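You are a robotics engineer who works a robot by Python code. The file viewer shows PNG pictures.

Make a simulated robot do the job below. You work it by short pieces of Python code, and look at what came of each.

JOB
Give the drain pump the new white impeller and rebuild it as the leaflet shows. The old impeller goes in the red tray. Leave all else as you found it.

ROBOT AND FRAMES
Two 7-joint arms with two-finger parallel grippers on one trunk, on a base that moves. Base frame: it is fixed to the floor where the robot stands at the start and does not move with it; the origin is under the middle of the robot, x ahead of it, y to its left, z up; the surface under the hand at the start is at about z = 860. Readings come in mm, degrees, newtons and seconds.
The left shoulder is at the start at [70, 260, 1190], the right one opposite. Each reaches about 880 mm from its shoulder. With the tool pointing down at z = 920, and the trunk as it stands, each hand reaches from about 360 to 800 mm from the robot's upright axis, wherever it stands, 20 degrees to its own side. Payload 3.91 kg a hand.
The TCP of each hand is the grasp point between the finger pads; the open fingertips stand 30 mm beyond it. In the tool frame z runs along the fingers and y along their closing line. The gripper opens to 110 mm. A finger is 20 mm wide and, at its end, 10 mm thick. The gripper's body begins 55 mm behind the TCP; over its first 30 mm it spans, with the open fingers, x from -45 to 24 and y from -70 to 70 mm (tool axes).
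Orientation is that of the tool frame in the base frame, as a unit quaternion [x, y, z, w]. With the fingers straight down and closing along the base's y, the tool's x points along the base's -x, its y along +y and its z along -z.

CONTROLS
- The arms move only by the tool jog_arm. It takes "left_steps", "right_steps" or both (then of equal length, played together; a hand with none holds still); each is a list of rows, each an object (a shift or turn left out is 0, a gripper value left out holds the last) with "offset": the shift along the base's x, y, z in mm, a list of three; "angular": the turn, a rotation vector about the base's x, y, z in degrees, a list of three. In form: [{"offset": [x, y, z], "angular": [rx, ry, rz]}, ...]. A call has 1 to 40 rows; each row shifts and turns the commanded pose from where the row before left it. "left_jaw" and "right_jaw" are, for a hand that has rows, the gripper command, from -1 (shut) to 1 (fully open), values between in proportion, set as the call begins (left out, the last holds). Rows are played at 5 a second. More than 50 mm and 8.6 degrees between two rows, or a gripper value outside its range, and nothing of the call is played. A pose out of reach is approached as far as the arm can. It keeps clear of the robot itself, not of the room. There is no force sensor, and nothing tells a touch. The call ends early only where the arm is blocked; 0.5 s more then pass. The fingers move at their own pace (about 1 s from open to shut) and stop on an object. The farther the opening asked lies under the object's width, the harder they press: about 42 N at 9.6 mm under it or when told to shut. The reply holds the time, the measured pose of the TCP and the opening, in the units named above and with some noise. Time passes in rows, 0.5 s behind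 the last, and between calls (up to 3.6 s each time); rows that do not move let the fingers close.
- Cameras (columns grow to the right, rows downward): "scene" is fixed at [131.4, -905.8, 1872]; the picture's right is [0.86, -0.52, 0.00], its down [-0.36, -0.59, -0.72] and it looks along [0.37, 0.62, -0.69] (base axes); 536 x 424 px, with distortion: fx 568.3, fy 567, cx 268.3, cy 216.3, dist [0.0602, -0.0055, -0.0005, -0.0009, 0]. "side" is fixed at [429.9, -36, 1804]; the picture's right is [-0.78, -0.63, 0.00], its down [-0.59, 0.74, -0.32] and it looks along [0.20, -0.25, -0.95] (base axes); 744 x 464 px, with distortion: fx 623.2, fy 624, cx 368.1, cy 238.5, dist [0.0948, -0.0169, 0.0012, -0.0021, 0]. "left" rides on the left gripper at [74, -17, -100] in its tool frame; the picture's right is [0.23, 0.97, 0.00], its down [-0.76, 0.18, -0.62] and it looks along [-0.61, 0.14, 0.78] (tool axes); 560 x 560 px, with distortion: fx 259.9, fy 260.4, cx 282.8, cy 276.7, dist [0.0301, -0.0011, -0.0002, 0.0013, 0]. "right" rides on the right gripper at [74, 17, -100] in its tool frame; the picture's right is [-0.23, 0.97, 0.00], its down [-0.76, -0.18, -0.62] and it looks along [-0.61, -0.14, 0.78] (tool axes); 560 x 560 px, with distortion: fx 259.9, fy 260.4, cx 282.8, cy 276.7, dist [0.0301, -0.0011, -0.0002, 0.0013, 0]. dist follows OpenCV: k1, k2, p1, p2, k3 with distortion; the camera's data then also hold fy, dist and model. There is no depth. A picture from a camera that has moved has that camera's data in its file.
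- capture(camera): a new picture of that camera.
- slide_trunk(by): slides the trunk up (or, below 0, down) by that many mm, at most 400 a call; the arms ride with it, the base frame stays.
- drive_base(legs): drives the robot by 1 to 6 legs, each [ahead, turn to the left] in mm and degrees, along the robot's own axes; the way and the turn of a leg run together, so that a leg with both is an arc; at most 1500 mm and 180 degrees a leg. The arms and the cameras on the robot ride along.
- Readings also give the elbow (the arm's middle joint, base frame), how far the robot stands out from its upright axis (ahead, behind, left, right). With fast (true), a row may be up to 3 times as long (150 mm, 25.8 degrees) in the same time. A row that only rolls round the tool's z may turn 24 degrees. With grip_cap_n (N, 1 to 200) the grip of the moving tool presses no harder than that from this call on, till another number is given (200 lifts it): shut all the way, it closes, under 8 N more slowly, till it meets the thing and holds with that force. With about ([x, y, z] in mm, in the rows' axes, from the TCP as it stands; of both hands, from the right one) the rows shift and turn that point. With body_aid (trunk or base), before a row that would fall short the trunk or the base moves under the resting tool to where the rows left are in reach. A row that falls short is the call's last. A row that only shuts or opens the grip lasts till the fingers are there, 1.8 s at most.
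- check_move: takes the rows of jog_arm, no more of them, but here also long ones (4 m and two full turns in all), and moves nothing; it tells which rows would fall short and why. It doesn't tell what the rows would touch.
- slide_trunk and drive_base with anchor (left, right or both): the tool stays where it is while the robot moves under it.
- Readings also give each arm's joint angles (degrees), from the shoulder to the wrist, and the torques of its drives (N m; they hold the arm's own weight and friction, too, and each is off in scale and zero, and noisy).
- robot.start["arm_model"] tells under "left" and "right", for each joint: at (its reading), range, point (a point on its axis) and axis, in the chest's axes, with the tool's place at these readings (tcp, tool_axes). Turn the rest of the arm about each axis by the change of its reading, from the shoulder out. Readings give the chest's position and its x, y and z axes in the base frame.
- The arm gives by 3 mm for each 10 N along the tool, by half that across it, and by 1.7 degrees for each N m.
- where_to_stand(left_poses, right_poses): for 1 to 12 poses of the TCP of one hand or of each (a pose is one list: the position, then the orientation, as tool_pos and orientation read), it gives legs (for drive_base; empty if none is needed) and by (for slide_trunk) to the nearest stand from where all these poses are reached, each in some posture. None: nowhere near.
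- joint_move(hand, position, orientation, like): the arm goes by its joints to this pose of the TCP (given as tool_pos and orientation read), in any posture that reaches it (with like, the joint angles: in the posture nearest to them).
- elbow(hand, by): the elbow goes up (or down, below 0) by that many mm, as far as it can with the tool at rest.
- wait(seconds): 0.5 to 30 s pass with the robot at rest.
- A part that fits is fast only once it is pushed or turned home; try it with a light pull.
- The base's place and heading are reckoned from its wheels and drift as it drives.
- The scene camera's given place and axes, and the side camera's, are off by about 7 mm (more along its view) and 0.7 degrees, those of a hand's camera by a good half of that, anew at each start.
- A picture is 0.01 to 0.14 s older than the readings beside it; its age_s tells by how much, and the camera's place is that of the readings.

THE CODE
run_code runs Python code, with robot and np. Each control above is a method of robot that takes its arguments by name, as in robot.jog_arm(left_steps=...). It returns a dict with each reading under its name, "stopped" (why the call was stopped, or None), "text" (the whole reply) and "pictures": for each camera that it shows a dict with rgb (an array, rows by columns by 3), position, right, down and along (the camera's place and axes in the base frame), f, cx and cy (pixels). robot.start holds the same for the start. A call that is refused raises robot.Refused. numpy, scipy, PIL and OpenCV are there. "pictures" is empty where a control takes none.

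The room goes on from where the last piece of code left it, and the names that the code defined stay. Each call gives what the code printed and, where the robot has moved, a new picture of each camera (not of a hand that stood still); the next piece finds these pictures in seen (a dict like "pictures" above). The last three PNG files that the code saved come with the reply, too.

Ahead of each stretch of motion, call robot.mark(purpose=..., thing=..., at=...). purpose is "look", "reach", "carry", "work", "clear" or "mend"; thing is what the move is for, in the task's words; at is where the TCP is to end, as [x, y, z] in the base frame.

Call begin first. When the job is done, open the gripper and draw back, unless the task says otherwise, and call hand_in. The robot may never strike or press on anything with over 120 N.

Request:
begin()

```text
The code runs in /workdir/runs/start0.
time: 0.0
left_tool_pos: [317.4, -11.0, 1170.8]
left_orientation: [-0.001, 1.0, -0.001, 0.001]
left_opening: 110.2
left_joint angles: [142.1, 1.9, -94.9, 118.0, -57.3, 43.1, -143.0]
left_joint torques: [7.9, 5.57, 2.85, -6.83, -0.02, 0.18, 0.02]
left_elbow: [304.6, 241.0, 1485.2]
right_tool_pos: [431.0, -446.2, 1079.9]
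right_orientation: [0.0, 1.0, 0.0, 0.0]
right_opening: 109.9
right_joint angles: [-25.8, 132.3, 22.3, 115.5, -63.1, 28.8, 140.5]
right_joint torques: [10.82, 10.53, 5.46, -3.6, 0.06, -0.06, -0.02]
right_elbow: [209.3, -532.3, 1414.2]
trunk travel left (down, up): [-700.0, 240.0]
robot x, y, heading: [-0.5, -3.5, -0.1]
stands out: [485.0, 284.0, 323.0, 616.0]
chest position: [0.1, -0.6, 1191.0]
chest axes: [[1.0, 0.0, -0.0001], [0.0, 1.0, 0.0002], [0.0001, -0.0002, 1.0]]
at 0 s; pictures: scene, right, left, side
```

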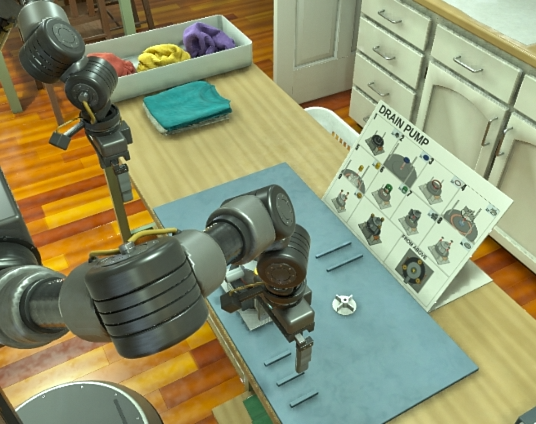

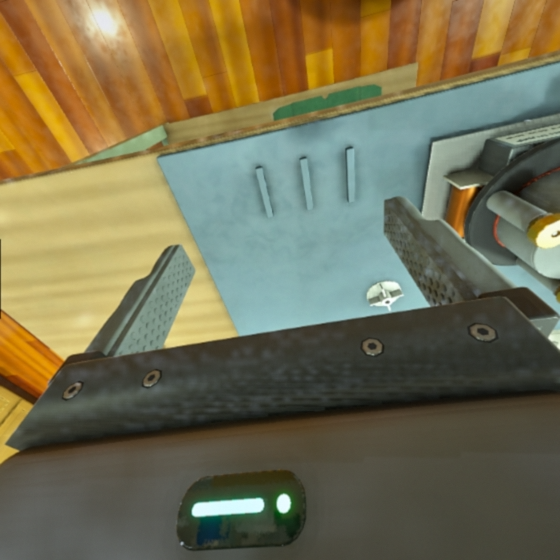

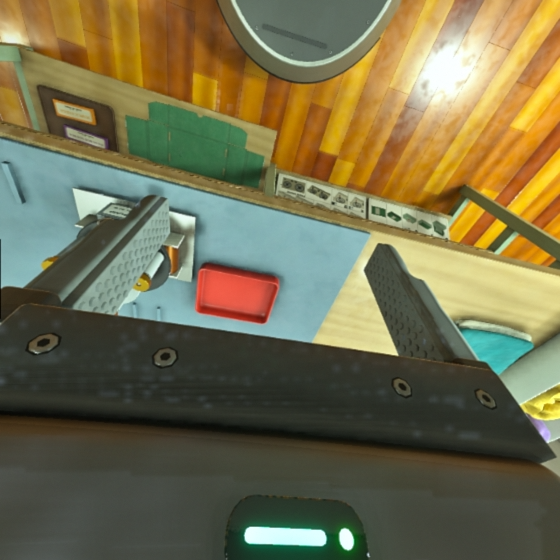

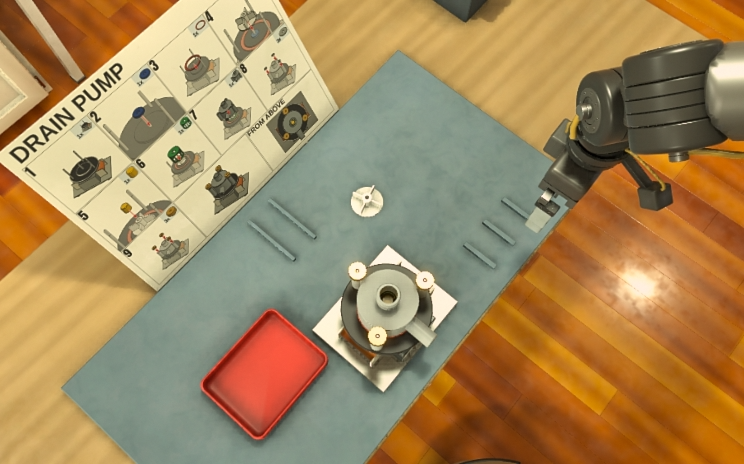

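```python
from PIL import Image
import cv2, json
print(robot.start.keys())
P=robot.start['pictures']
for k,v in P.items():
    print(k,{a:b for a,b in v.items() if a!='rgb'})
def crop(im,box,s,name):
    if isinstance(im,dict): im=im['rgb']
    I=Image.fromarray(im).crop(box)
    I=I.resize((int(I.width*s),int(I.height*s)),Image.BICUBIC); I.save(name)
crop(P['side'],(0,0,350,300),4,'a.png')
crop(P['scene'],(310,90,520,320),5,'b.png')
crop(P['side'],(290,160,550,410),4,'c.png')
print(robot.start['arm_model'])
```

```text
dict_keys(['stopped', 'text', 'time', 'left_tool_pos', 'left_orientation', 'left_opening', 'left_joint angles', 'left_joint torques', 'left_elbow', 'right_tool_pos', 'right_orientation', 'right_opening', 'right_joint angles', 'right_joint torques', 'right_elbow', 'trunk travel left (down, up)', 'robot x, y, heading', 'stands out', 'chest position', 'chest axes', 'pictures', 'arm_model'])
scene {'position': array([ 131.4, -905.8, 1872. ]), 'right': array([ 0.8566, -0.516 ,  0.    ]), 'down': array([-0.3557, -0.5905, -0.7244]), 'along': array([ 0.3738,  0.6205, -0.6894]), 'f': 568.3, 'cx': 268.3, 'cy': 216.3, 'fy': 567.0, 'dist': array([ 0.0602, -0.0055, -0.0005, -0.0009,  0.    ]), 'model': 'radial', 'age_s': 0.098}
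right {'position': array([ 358.6, -429.9, 1179.7]), 'right': array([ 2.270e-01,  9.739e-01, -3.000e-04]), 'down': array([ 0.7621, -0.1775,  0.6226]), 'along': array([ 0.6063, -0.1416, -0.7825]), 'f': 259.9, 'cx': 282.8, 'cy': 276.7, 'fy': 260.4, 'dist': array([ 0.0301, -0.0011, -0.0002,  0.0013,  0.    ]), 'model': 'radial', 'age_s': 0.097}
left {'position': array([ 242.3,  -28.3, 1270.8]), 'right': array([-2.274e-01,  9.738e-01,  2.000e-04]), 'down': array([0.7621, 0.1778, 0.6226]), 'along': array([ 0.6062,  0.1417, -0.7826]), 'f': 259.9, 'cx': 282.8, 'cy': 276.7, 'fy': 260.4, 'dist': array([ 0.0301, -0.0011, -0.0002,  0.0013,  0.    ]), 'model': 'radial', 'age_s': 0.093}
side {'position': array([ 429.9,  -36. , 1804. ]), 'right': array([-0.7792, -0.6268,  0.    ]), 'down': array([-0.5931,  0.7373, -0.3233]), 'along': array([ 0.2026, -0.2519, -0.9463]), 'f': 623.2, 'cx': 368.1, 'cy': 238.5, 'fy': 624.0, 'dist': array([ 0.0948, -0.0169,  0.0012, -0.0021,  0.    ]), 'model': 'radial', 'age_s': 0.11}
{'left': {'at': [142.09, 1.89, -94.88, 118.05, -57.33, 43.15, -142.97], 'range': [[-66.0, 170.0], [-23.0, 147.0], [-147.0, 147.0], [2.0, 144.0], [-84.0, 84.0], [-115.0, 115.0], [-172.0, 172.0]], 'point': [[69.8, 188.0, 0.0], [69.8, 260.4, 0.0], [139.5, 264.2, 89.6], [304.9, 242.1, 297.7], [273.8, 20.9, 227.5], [316.2, -11.0, 170.9], [316.2, -11.0, 115.9]], 'axis': [[0.0, -1.0, 0.0002], [-0.7891, 0.0001, 0.6143], [-0.6139, -0.0332, -0.7887], [0.7845, 0.0849, -0.6143], [-0.5829, 0.439, -0.6838], [0.6016, 0.7988, -0.0001], [0.0002, 0.0, 1.0]], 'slides': [False, False, False, False, False, False, False], 'tcp': [316.1, -11.0, -19.1], 'tool_axes': [[-1.0, -0.0008, 0.0002], [-0.0008, 1.0, 0.0], [-0.0002, 0.0, -1.0]]}, 'right': {'at': [-25.76, 132.29, 22.29, 115.51, -63.14, 28.84, 140.49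], 'range': [[-66.0, 170.0], [-23.0, 147.0], [-147.0, 147.0], [2.0, 144.0], [-84.0, 84.0], [-115.0, 115.0], [-172.0, 172.0]], 'point': [[69.8, -187.5, 0.1], [69.8, -259.9, 0.1], [103.0, -343.9, 69.0], [210.1, -531.8, 224.9], [401.9, -421.8, 148.0], [430.7, -445.6, 80.1], [430.7, -445.7, 25.1]], 'axis': [[0.0, -1.0, 0.0002], [-0.9007, 0.0001, 0.4345], [0.2924, -0.7396, 0.6062], [-0.0441, 0.6228, 0.7811], [0.6754, -0.5575, 0.4827], [0.6368, 0.771, -0.0004], [0.0, -0.0006, -1.0]], 'slides': [False, False, False, False, False, False, False], 'tcp': [430.7, -445.7, -109.9], 'tool_axes': [[-1.0, 0.0007, 0.0], [0.0007, 1.0, -0.0006], [0.0, -0.0006, -1.0]]}}
at 0 s; pictures: a.png, b.png, c.png
```

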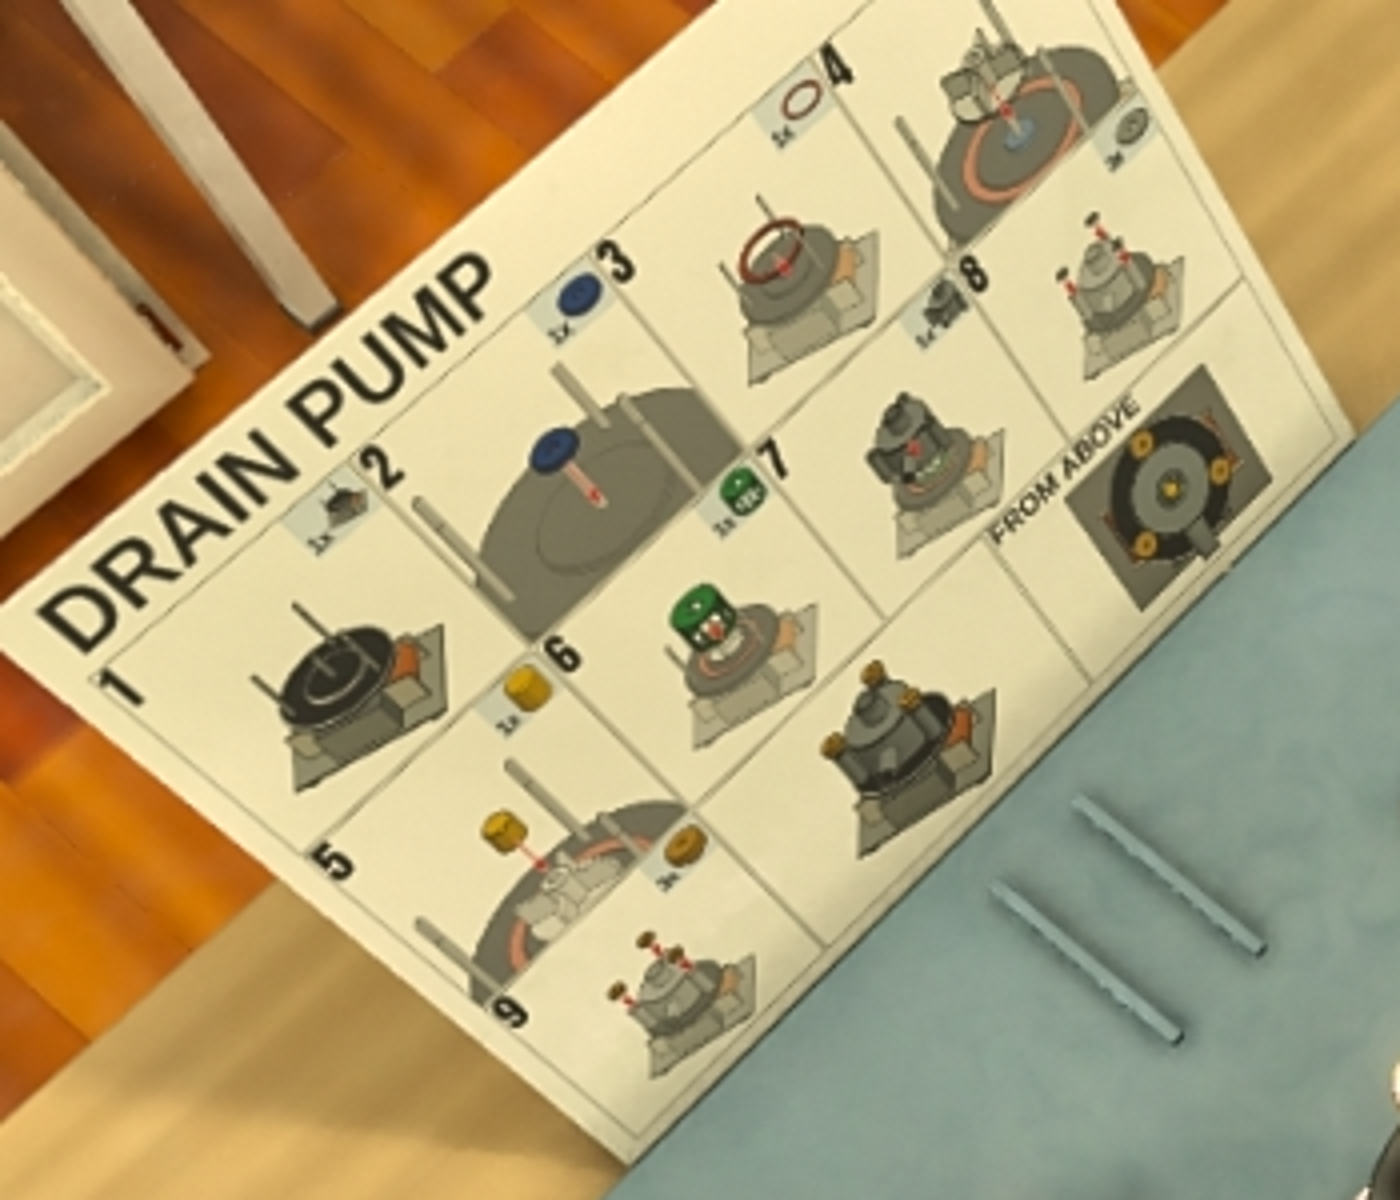

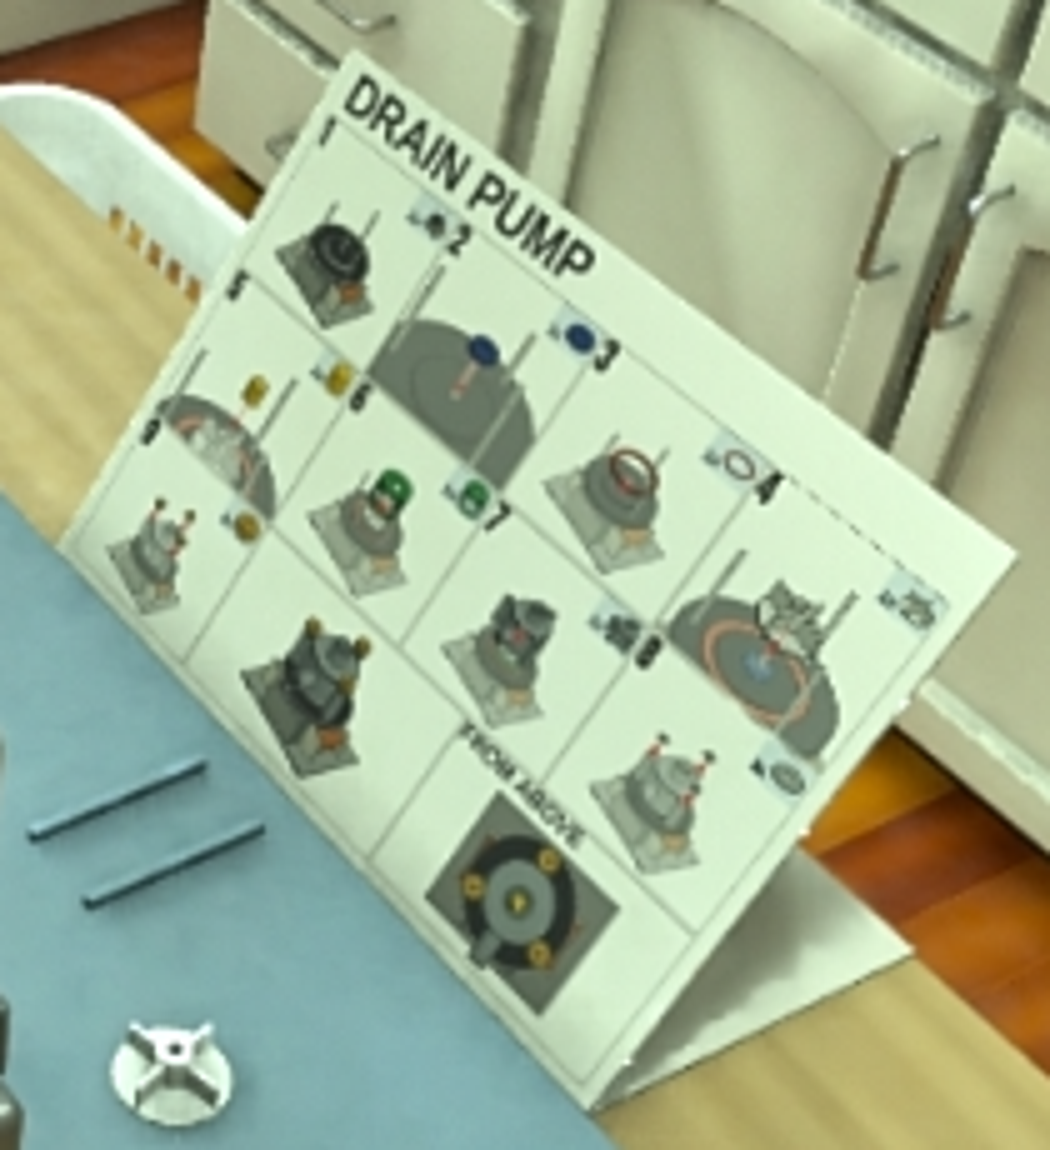

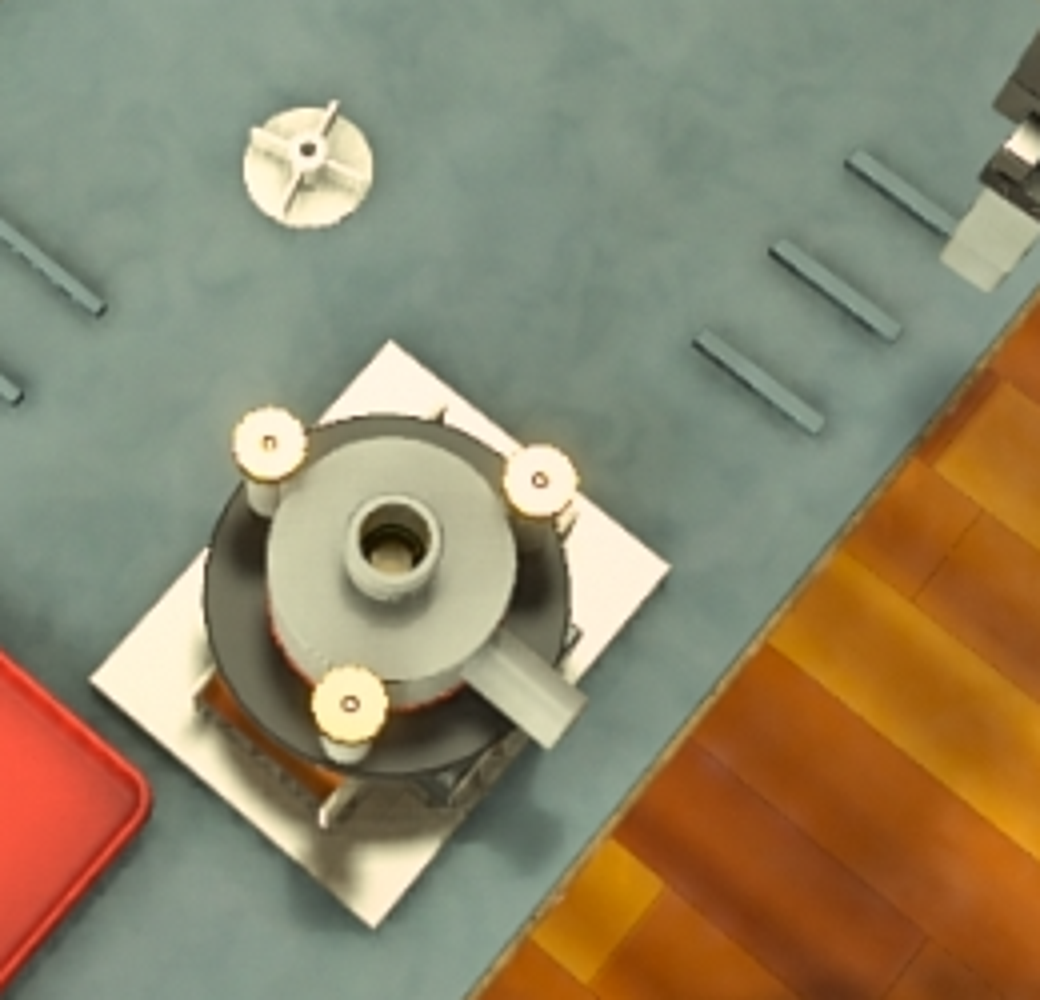

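```python
from scipy.spatial.transform import Rotation as Rot
def cap(c,n=1):
    ims=[]
    for i in range(n):
        r=robot.capture(camera=c); p=r['pictures'][c]; ims.append(p['rgb'].astype(float))
    p=dict(p); p['rgb']=np.mean(ims,0).round().astype(np.uint8)
    return p
def KD(p): return np.array([[p['f'],0,p['cx']],[0,p['fy'],p['cy']],[0,0,1.]]),np.array(p['dist'],float)
def Rc(p): return np.array([p['right'],p['down'],p['along']],float)
def ray(p,u,v):
    K,D=KD(p); x=cv2.undistortPoints(np.array([[[u,v]]],float),K,D)[0,0]
    d=Rc(p).T@np.array([x[0],x[1],1]); return np.array(p['position'],float),d/np.linalg.norm(d)
def onz(p,u,v,z):
    o,d=ray(p,u,v); return o+d*(z-o[2])/d[2]
def proj(p,X):
    X=np.atleast_2d(np.array(X,float)); K,D=KD(p)
    Y=(X-np.array(p['position']))@Rc(p).T
    return cv2.projectPoints(Y,np.zeros(3),np.zeros(3),K,D)[0][:,0]
def tri(*obs):
    A=np.zeros((3,3));b=np.zeros(3);rs=[]
    for p,u,v in obs:
        o,d=ray(p,u,v);M=np.eye(3)-np.outer(d,d);A+=M;b+=M@o;rs.append((o,M))
    X=np.linalg.solve(A,b); return X,[np.linalg.norm(M@(X-o)) for o,M in rs]
S0=cap('side',8); C0=cap('scene',8); R0=cap('right',6); L0=cap('left',6)
print(robot.capture(camera='side')['time'])
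def rect(p,pts,W,H,name):
    M=cv2.getPerspectiveTransform(np.float32(pts),np.float32([[0,0],[W,0],[W,H],[0,H]]))
    o=cv2.warpPerspective(p['rgb'],M,(W,H),flags=cv2.INTER_LANCZOS4); Image.fromarray(o).save(name)
rect(S0,[(-3,158),(246,-52),(339,109),(157,292)],1600,1100,'a.png')
rect(C0,[(380,100),(513.5,200.5),(428,312),(322,199)],1600,1100,'b.png')
crop(R0,(340,80,560,330),5,'c.png')
```

```text
Traceback (most recent call last):
  File "code2", line 26, in <module>
    print(robot.capture(camera='side')['time'])
          ~~~~~~~~~~~~~~~~~~~~~~~~~~~~^^^^^^^^
KeyError: 'time'
at 0 s; pictures: none, as the robot has not moved
```

```python
def rect(p,pts,W,H,name):
    M=cv2.getPerspectiveTransform(np.float32(pts),np.float32([[0,0],[W,0],[W,H],[0,H]]))
    o=cv2.warpPerspective(p['rgb'],M,(W,H),flags=cv2.INTER_LANCZOS4); Image.fromarray(o).save(name)
rect(S0,[(-3,158),(246,-52),(339,109),(157,292)],1600,1100,'a.png')
rect(C0,[(380,100),(513.5,200.5),(428,312),(322,199)],1600,1100,'b.png')
crop(R0,(340,80,560,330),5,'c.png')
```

```text
at 0 s; pictures: a.png, b.png, c.png
```

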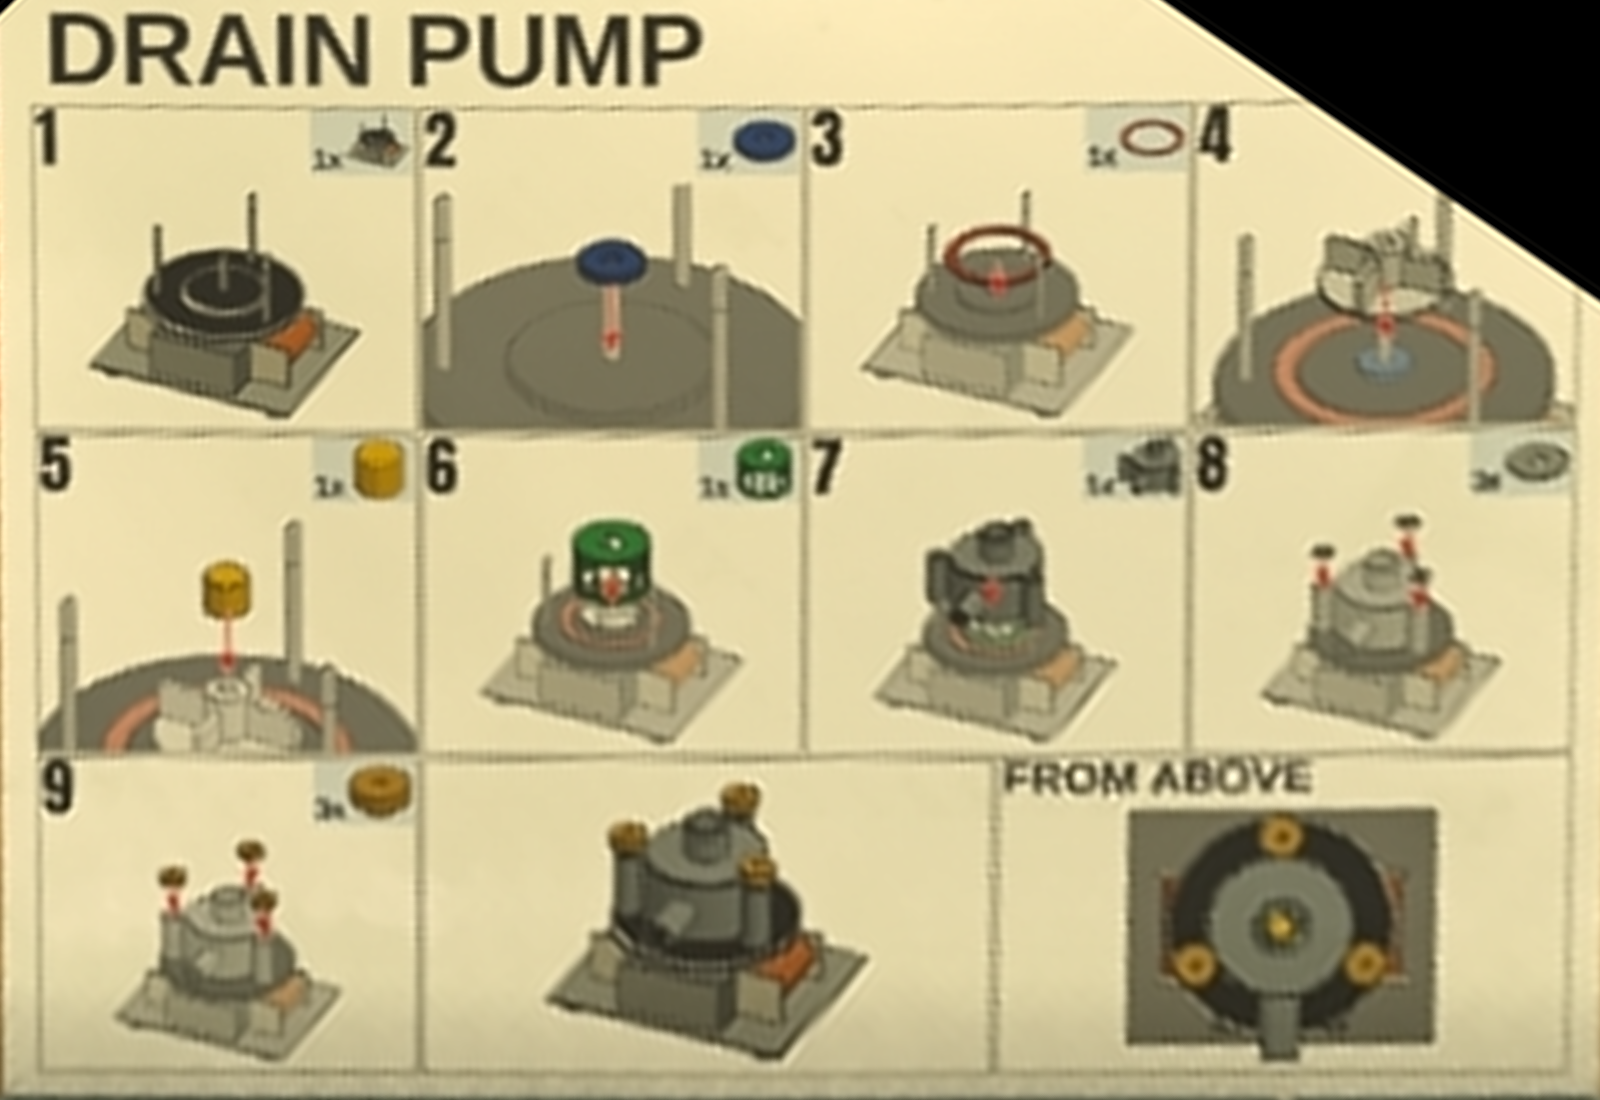

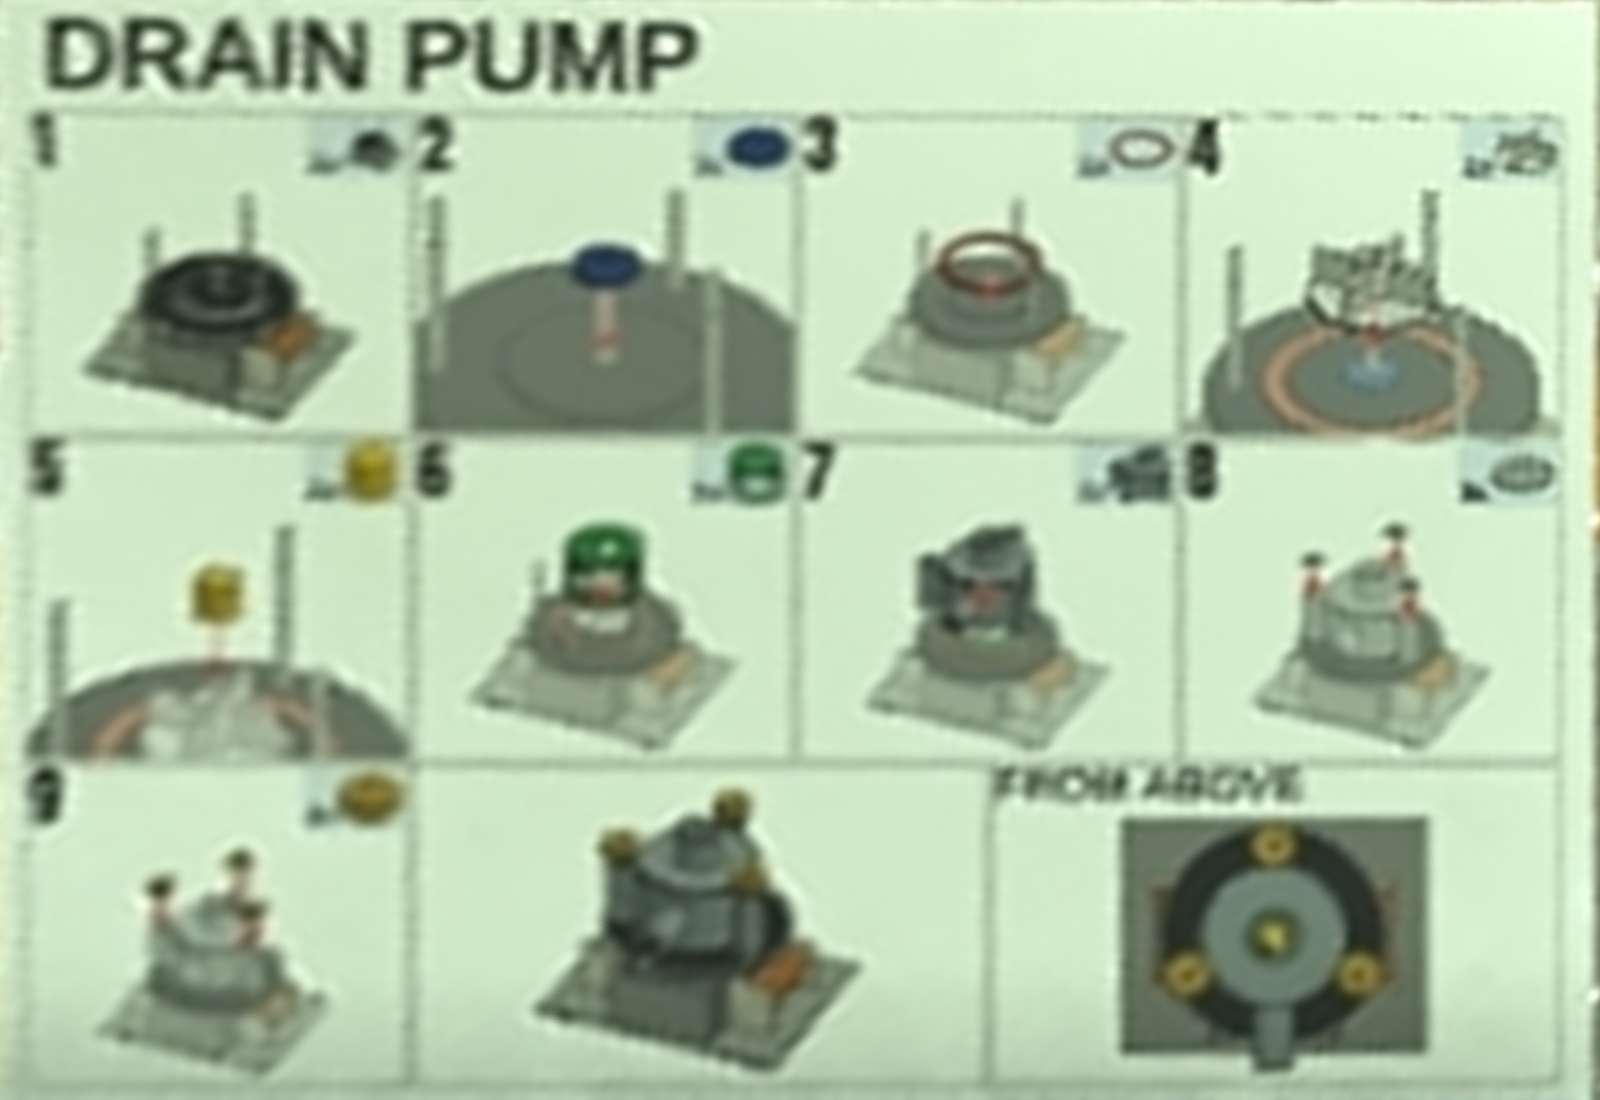

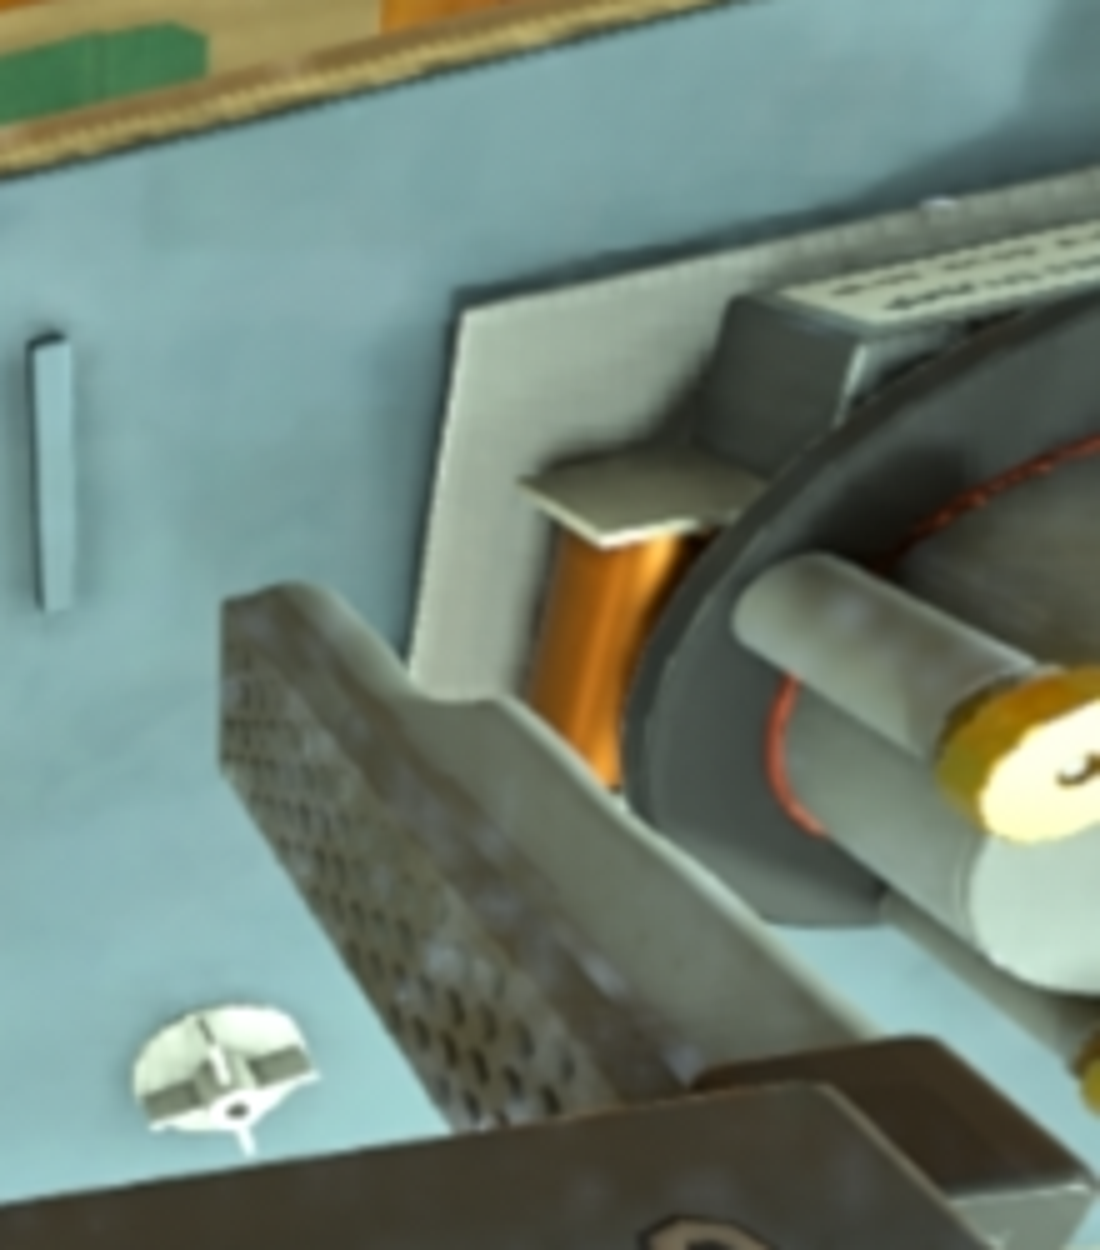

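```python
def crop(im,box,s,name=None,grid=0,marks=None):
    if isinstance(im,dict): im=im['rgb']
    from PIL import ImageDraw
    I=Image.fromarray(im).crop(box)
    I=I.resize((int(I.width*s),int(I.height*s)),Image.BICUBIC)
    d=ImageDraw.Draw(I)
    if grid:
        for x in range((box[0]//grid+1)*grid,box[2],grid):
            X=(x+.5-box[0])*s; d.line([(X,0),(X,10)],fill=(255,0,255)); d.text((X+2,10),str(x),fill=(255,0,255))
            for y in range((box[1]//grid+1)*grid,box[3],grid):
                Y=(y+.5-box[1])*s; d.ellipse([X-1,Y-1,X+1,Y+1],fill=(255,0,255))
        for y in range((box[1]//grid+1)*grid,box[3],grid):
            Y=(y+.5-box[1])*s; d.line([(0,Y),(10,Y)],fill=(255,0,255)); d.text((12,Y-5),str(y),fill=(255,0,255))
    if marks is not None:
        for u,v in marks:
            X=(u+.5-box[0])*s;Y=(v+.5-box[1])*s; d.ellipse([X-1.5,Y-1.5,X+1.5,Y+1.5],fill=(0,255,0))
    if name: I.save(name)
    return I
crop(S0,(300,170,470,400),6,'a.png',10)
crop(C0,(200,220,380,420),6,'b.png',10)
crop(L0,(0,150,300,340),5,'c.png',20)
```

```text
at 0 s; pictures: a.png, b.png, c.png
```

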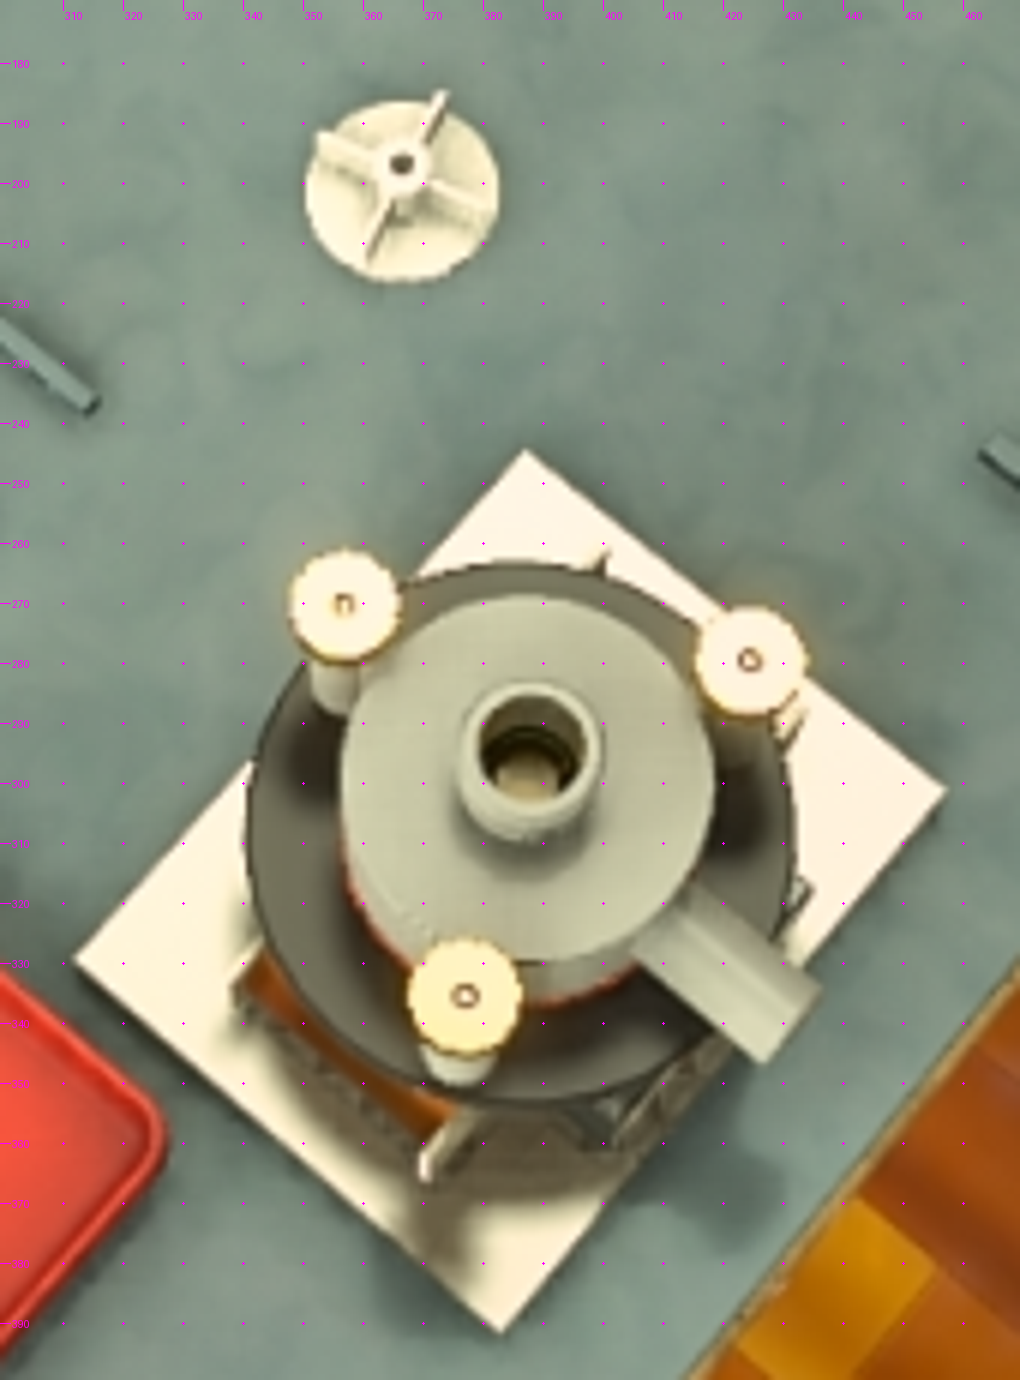

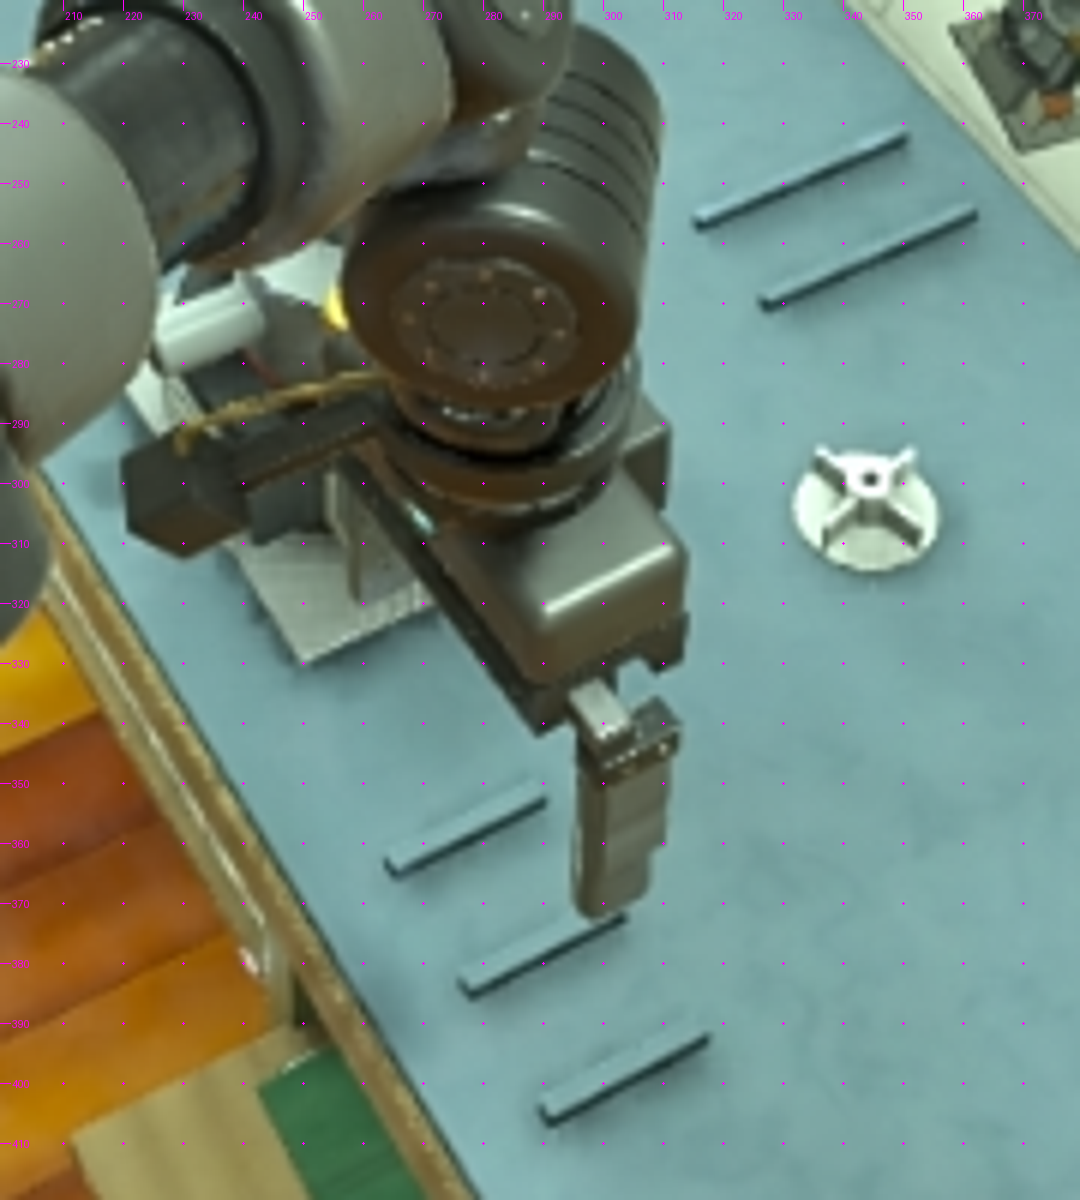

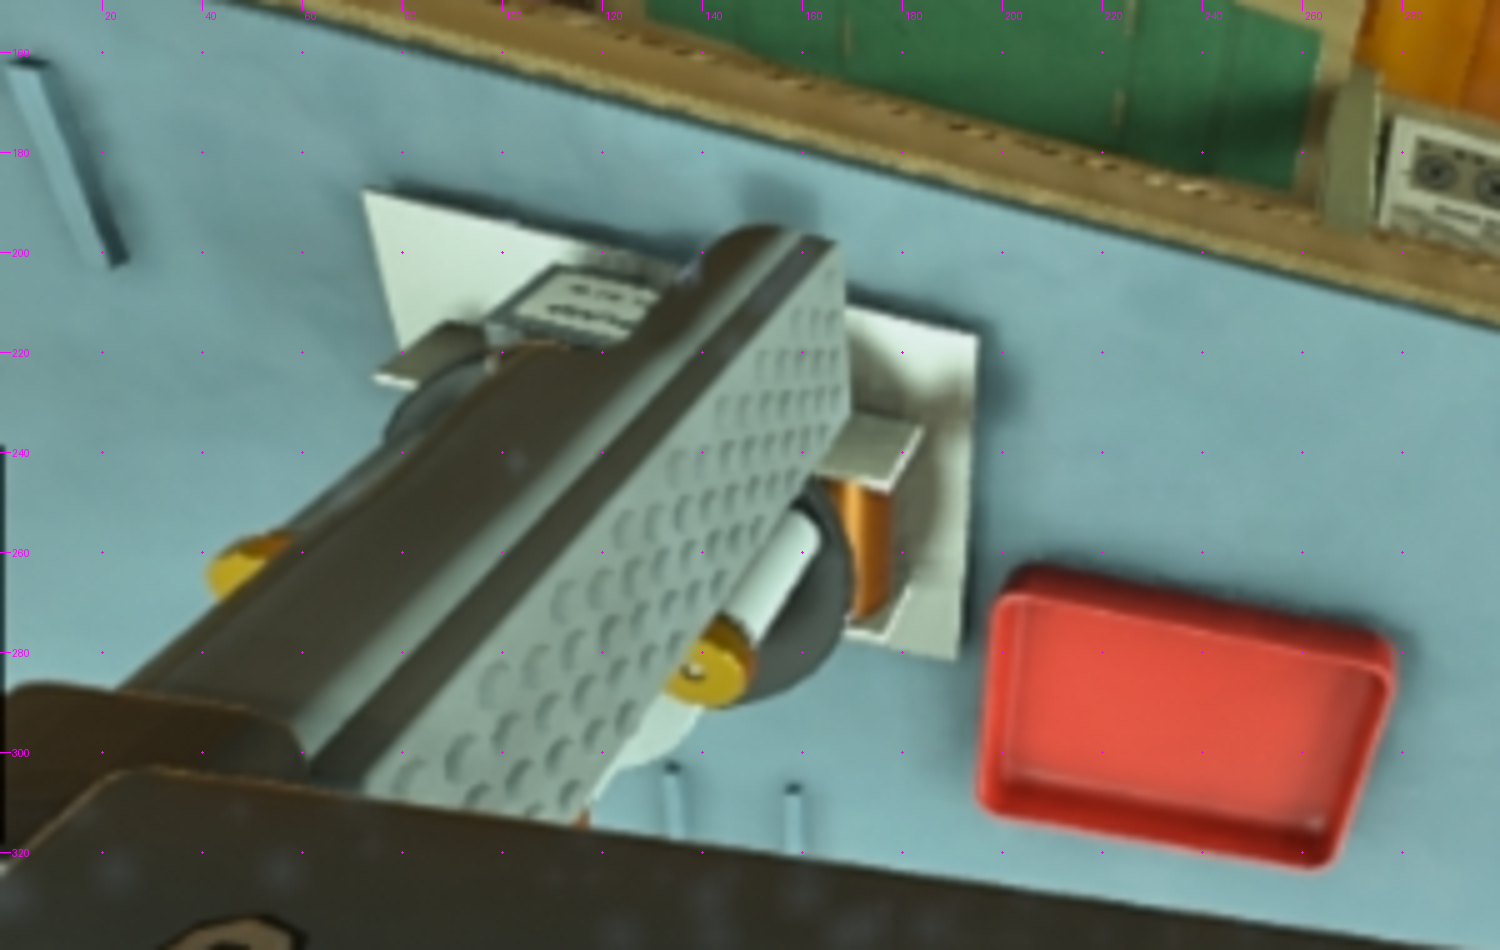

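```python
np.set_printoptions(precision=1,suppress=True,linewidth=160)
print('imp hub',tri((S0,366.4,196.7),(C0,344.5,299.2),(R0,386.9,301.6)))
print('imp hub',tri((S0,366.4,196.7),(C0,344.5,299.2)))
print('plate near right',tri((S0,457,301),(C0,250.2,329.7),(R0,432.3,142),(L0,72,187.3)))
print('plate near left',tri((S0,382.7,391.5),(L0,195.2,216.8)))
print('plate far left',tri((S0,311.5,329),(L0,191,281)))
print('nut left',tri((S0,377,335.3),(L0,138.5,283.5)))
print('nut right',tri((S0,424.3,279.4),(R0,556,233)))
for n,uv in dict(nr=(424.3,279.4),nl=(377,335.3),nf=(356.8,270),inl=(387.8,294),top=(387.3,299)).items():
    print(n,onz(S0,*uv,985))
for n,uv in dict(r1a=(465,243),r1b=(494,266),r2a=(484,220),r2b=(513,242),r3a=(503,198),l1a=(270,200),l1b=(315,237),l2a=(249,222),l2b=(295,259),tray=(264,373),t1=(272,309),t2=(328,359),t3=(259,440),t4=(200,386),m1=(399,50),m2=(62,387),lf1=(339,109),lf2=(157,292)).items():
    print(n,onz(S0,*uv,865))
print(tri((C0,380,100),(S0,-3,158)))
crop(S0,(440,170,570,290),8,'a.png',10)
crop(R0,(230,120,430,330),6,'b.png',10)
crop(R0,(420,100,560,320),6,'c.png',10)
```

```text
imp hub (array([ 671.4, -333.5,  887.4]), [np.float64(0.9133514836470921), np.float64(3.275710335446626), np.float64(3.7619640880826117)])
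imp hub (array([ 670.8, -331.7,  890.7]), [np.float64(0.5684038545184821), np.float64(0.5684038545188674)])
plate near right (array([ 455.1, -293.3,  883.1]), [np.float64(7.638945565674174), np.float64(3.6563700509210446), np.float64(3.0780161706528704), np.float64(7.928245811977686)])
plate near left (array([ 464.5, -120.9,  868.8]), [np.float64(5.819825098550829), np.float64(5.8198250985508855)])
plate far left (array([ 604.5, -125. ,  871.7]), [np.float64(5.927675419023426), np.float64(5.927675419023378)])
nut left (array([ 508. , -159.8, 1001.4]), [np.float64(5.94341266942326), np.float64(5.94341266942323)])
nut right (array([ 506.1, -251.4,  999.2]), [np.float64(1.8282158073052281), np.float64(1.8282158073053225)])
nr [ 509.1 -256.2  985. ]
nl [ 511.9 -156.7  985. ]
nf [ 588.8 -209.   985. ]
inl [ 535.1 -209.2  985. ]
top [ 531.4 -203.4  985. ]
r1a [ 506.5 -376.5  865. ]
r1b [ 449.1 -374.1  865. ]
r2a [ 505.6 -427.   865. ]
r2b [ 448.5 -425.3  865. ]
r3a [ 503.8 -477.3  865. ]
l1a [ 796.1 -237.7  865. ]
l1b [ 698.4 -235.   865. ]
l2a [ 796.9 -188.3  865. ]
l2b [ 699.1 -187.5  865. ]
tray [619.3 -27.3 865. ]
t1 [ 674.  -105.6  865. ]
t2 [ 558.8 -101.3  865. ]
t3 [562.4  45.4 865. ]
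t4 [679.5  43.7 865. ]
m1 [ 808.  -593.2  865. ]
m2 [832.1 164.2 865. ]
lf1 [ 815.8 -436.7  865. ]
lf2 [828.1 -16.8 865. ]
(array([ 975.8,  -23.9, 1125.1]), [np.float64(1.7145686369011364), np.float64(1.7145686369011581)])
at 0 s; pictures: a.png, b.png, c.png
```

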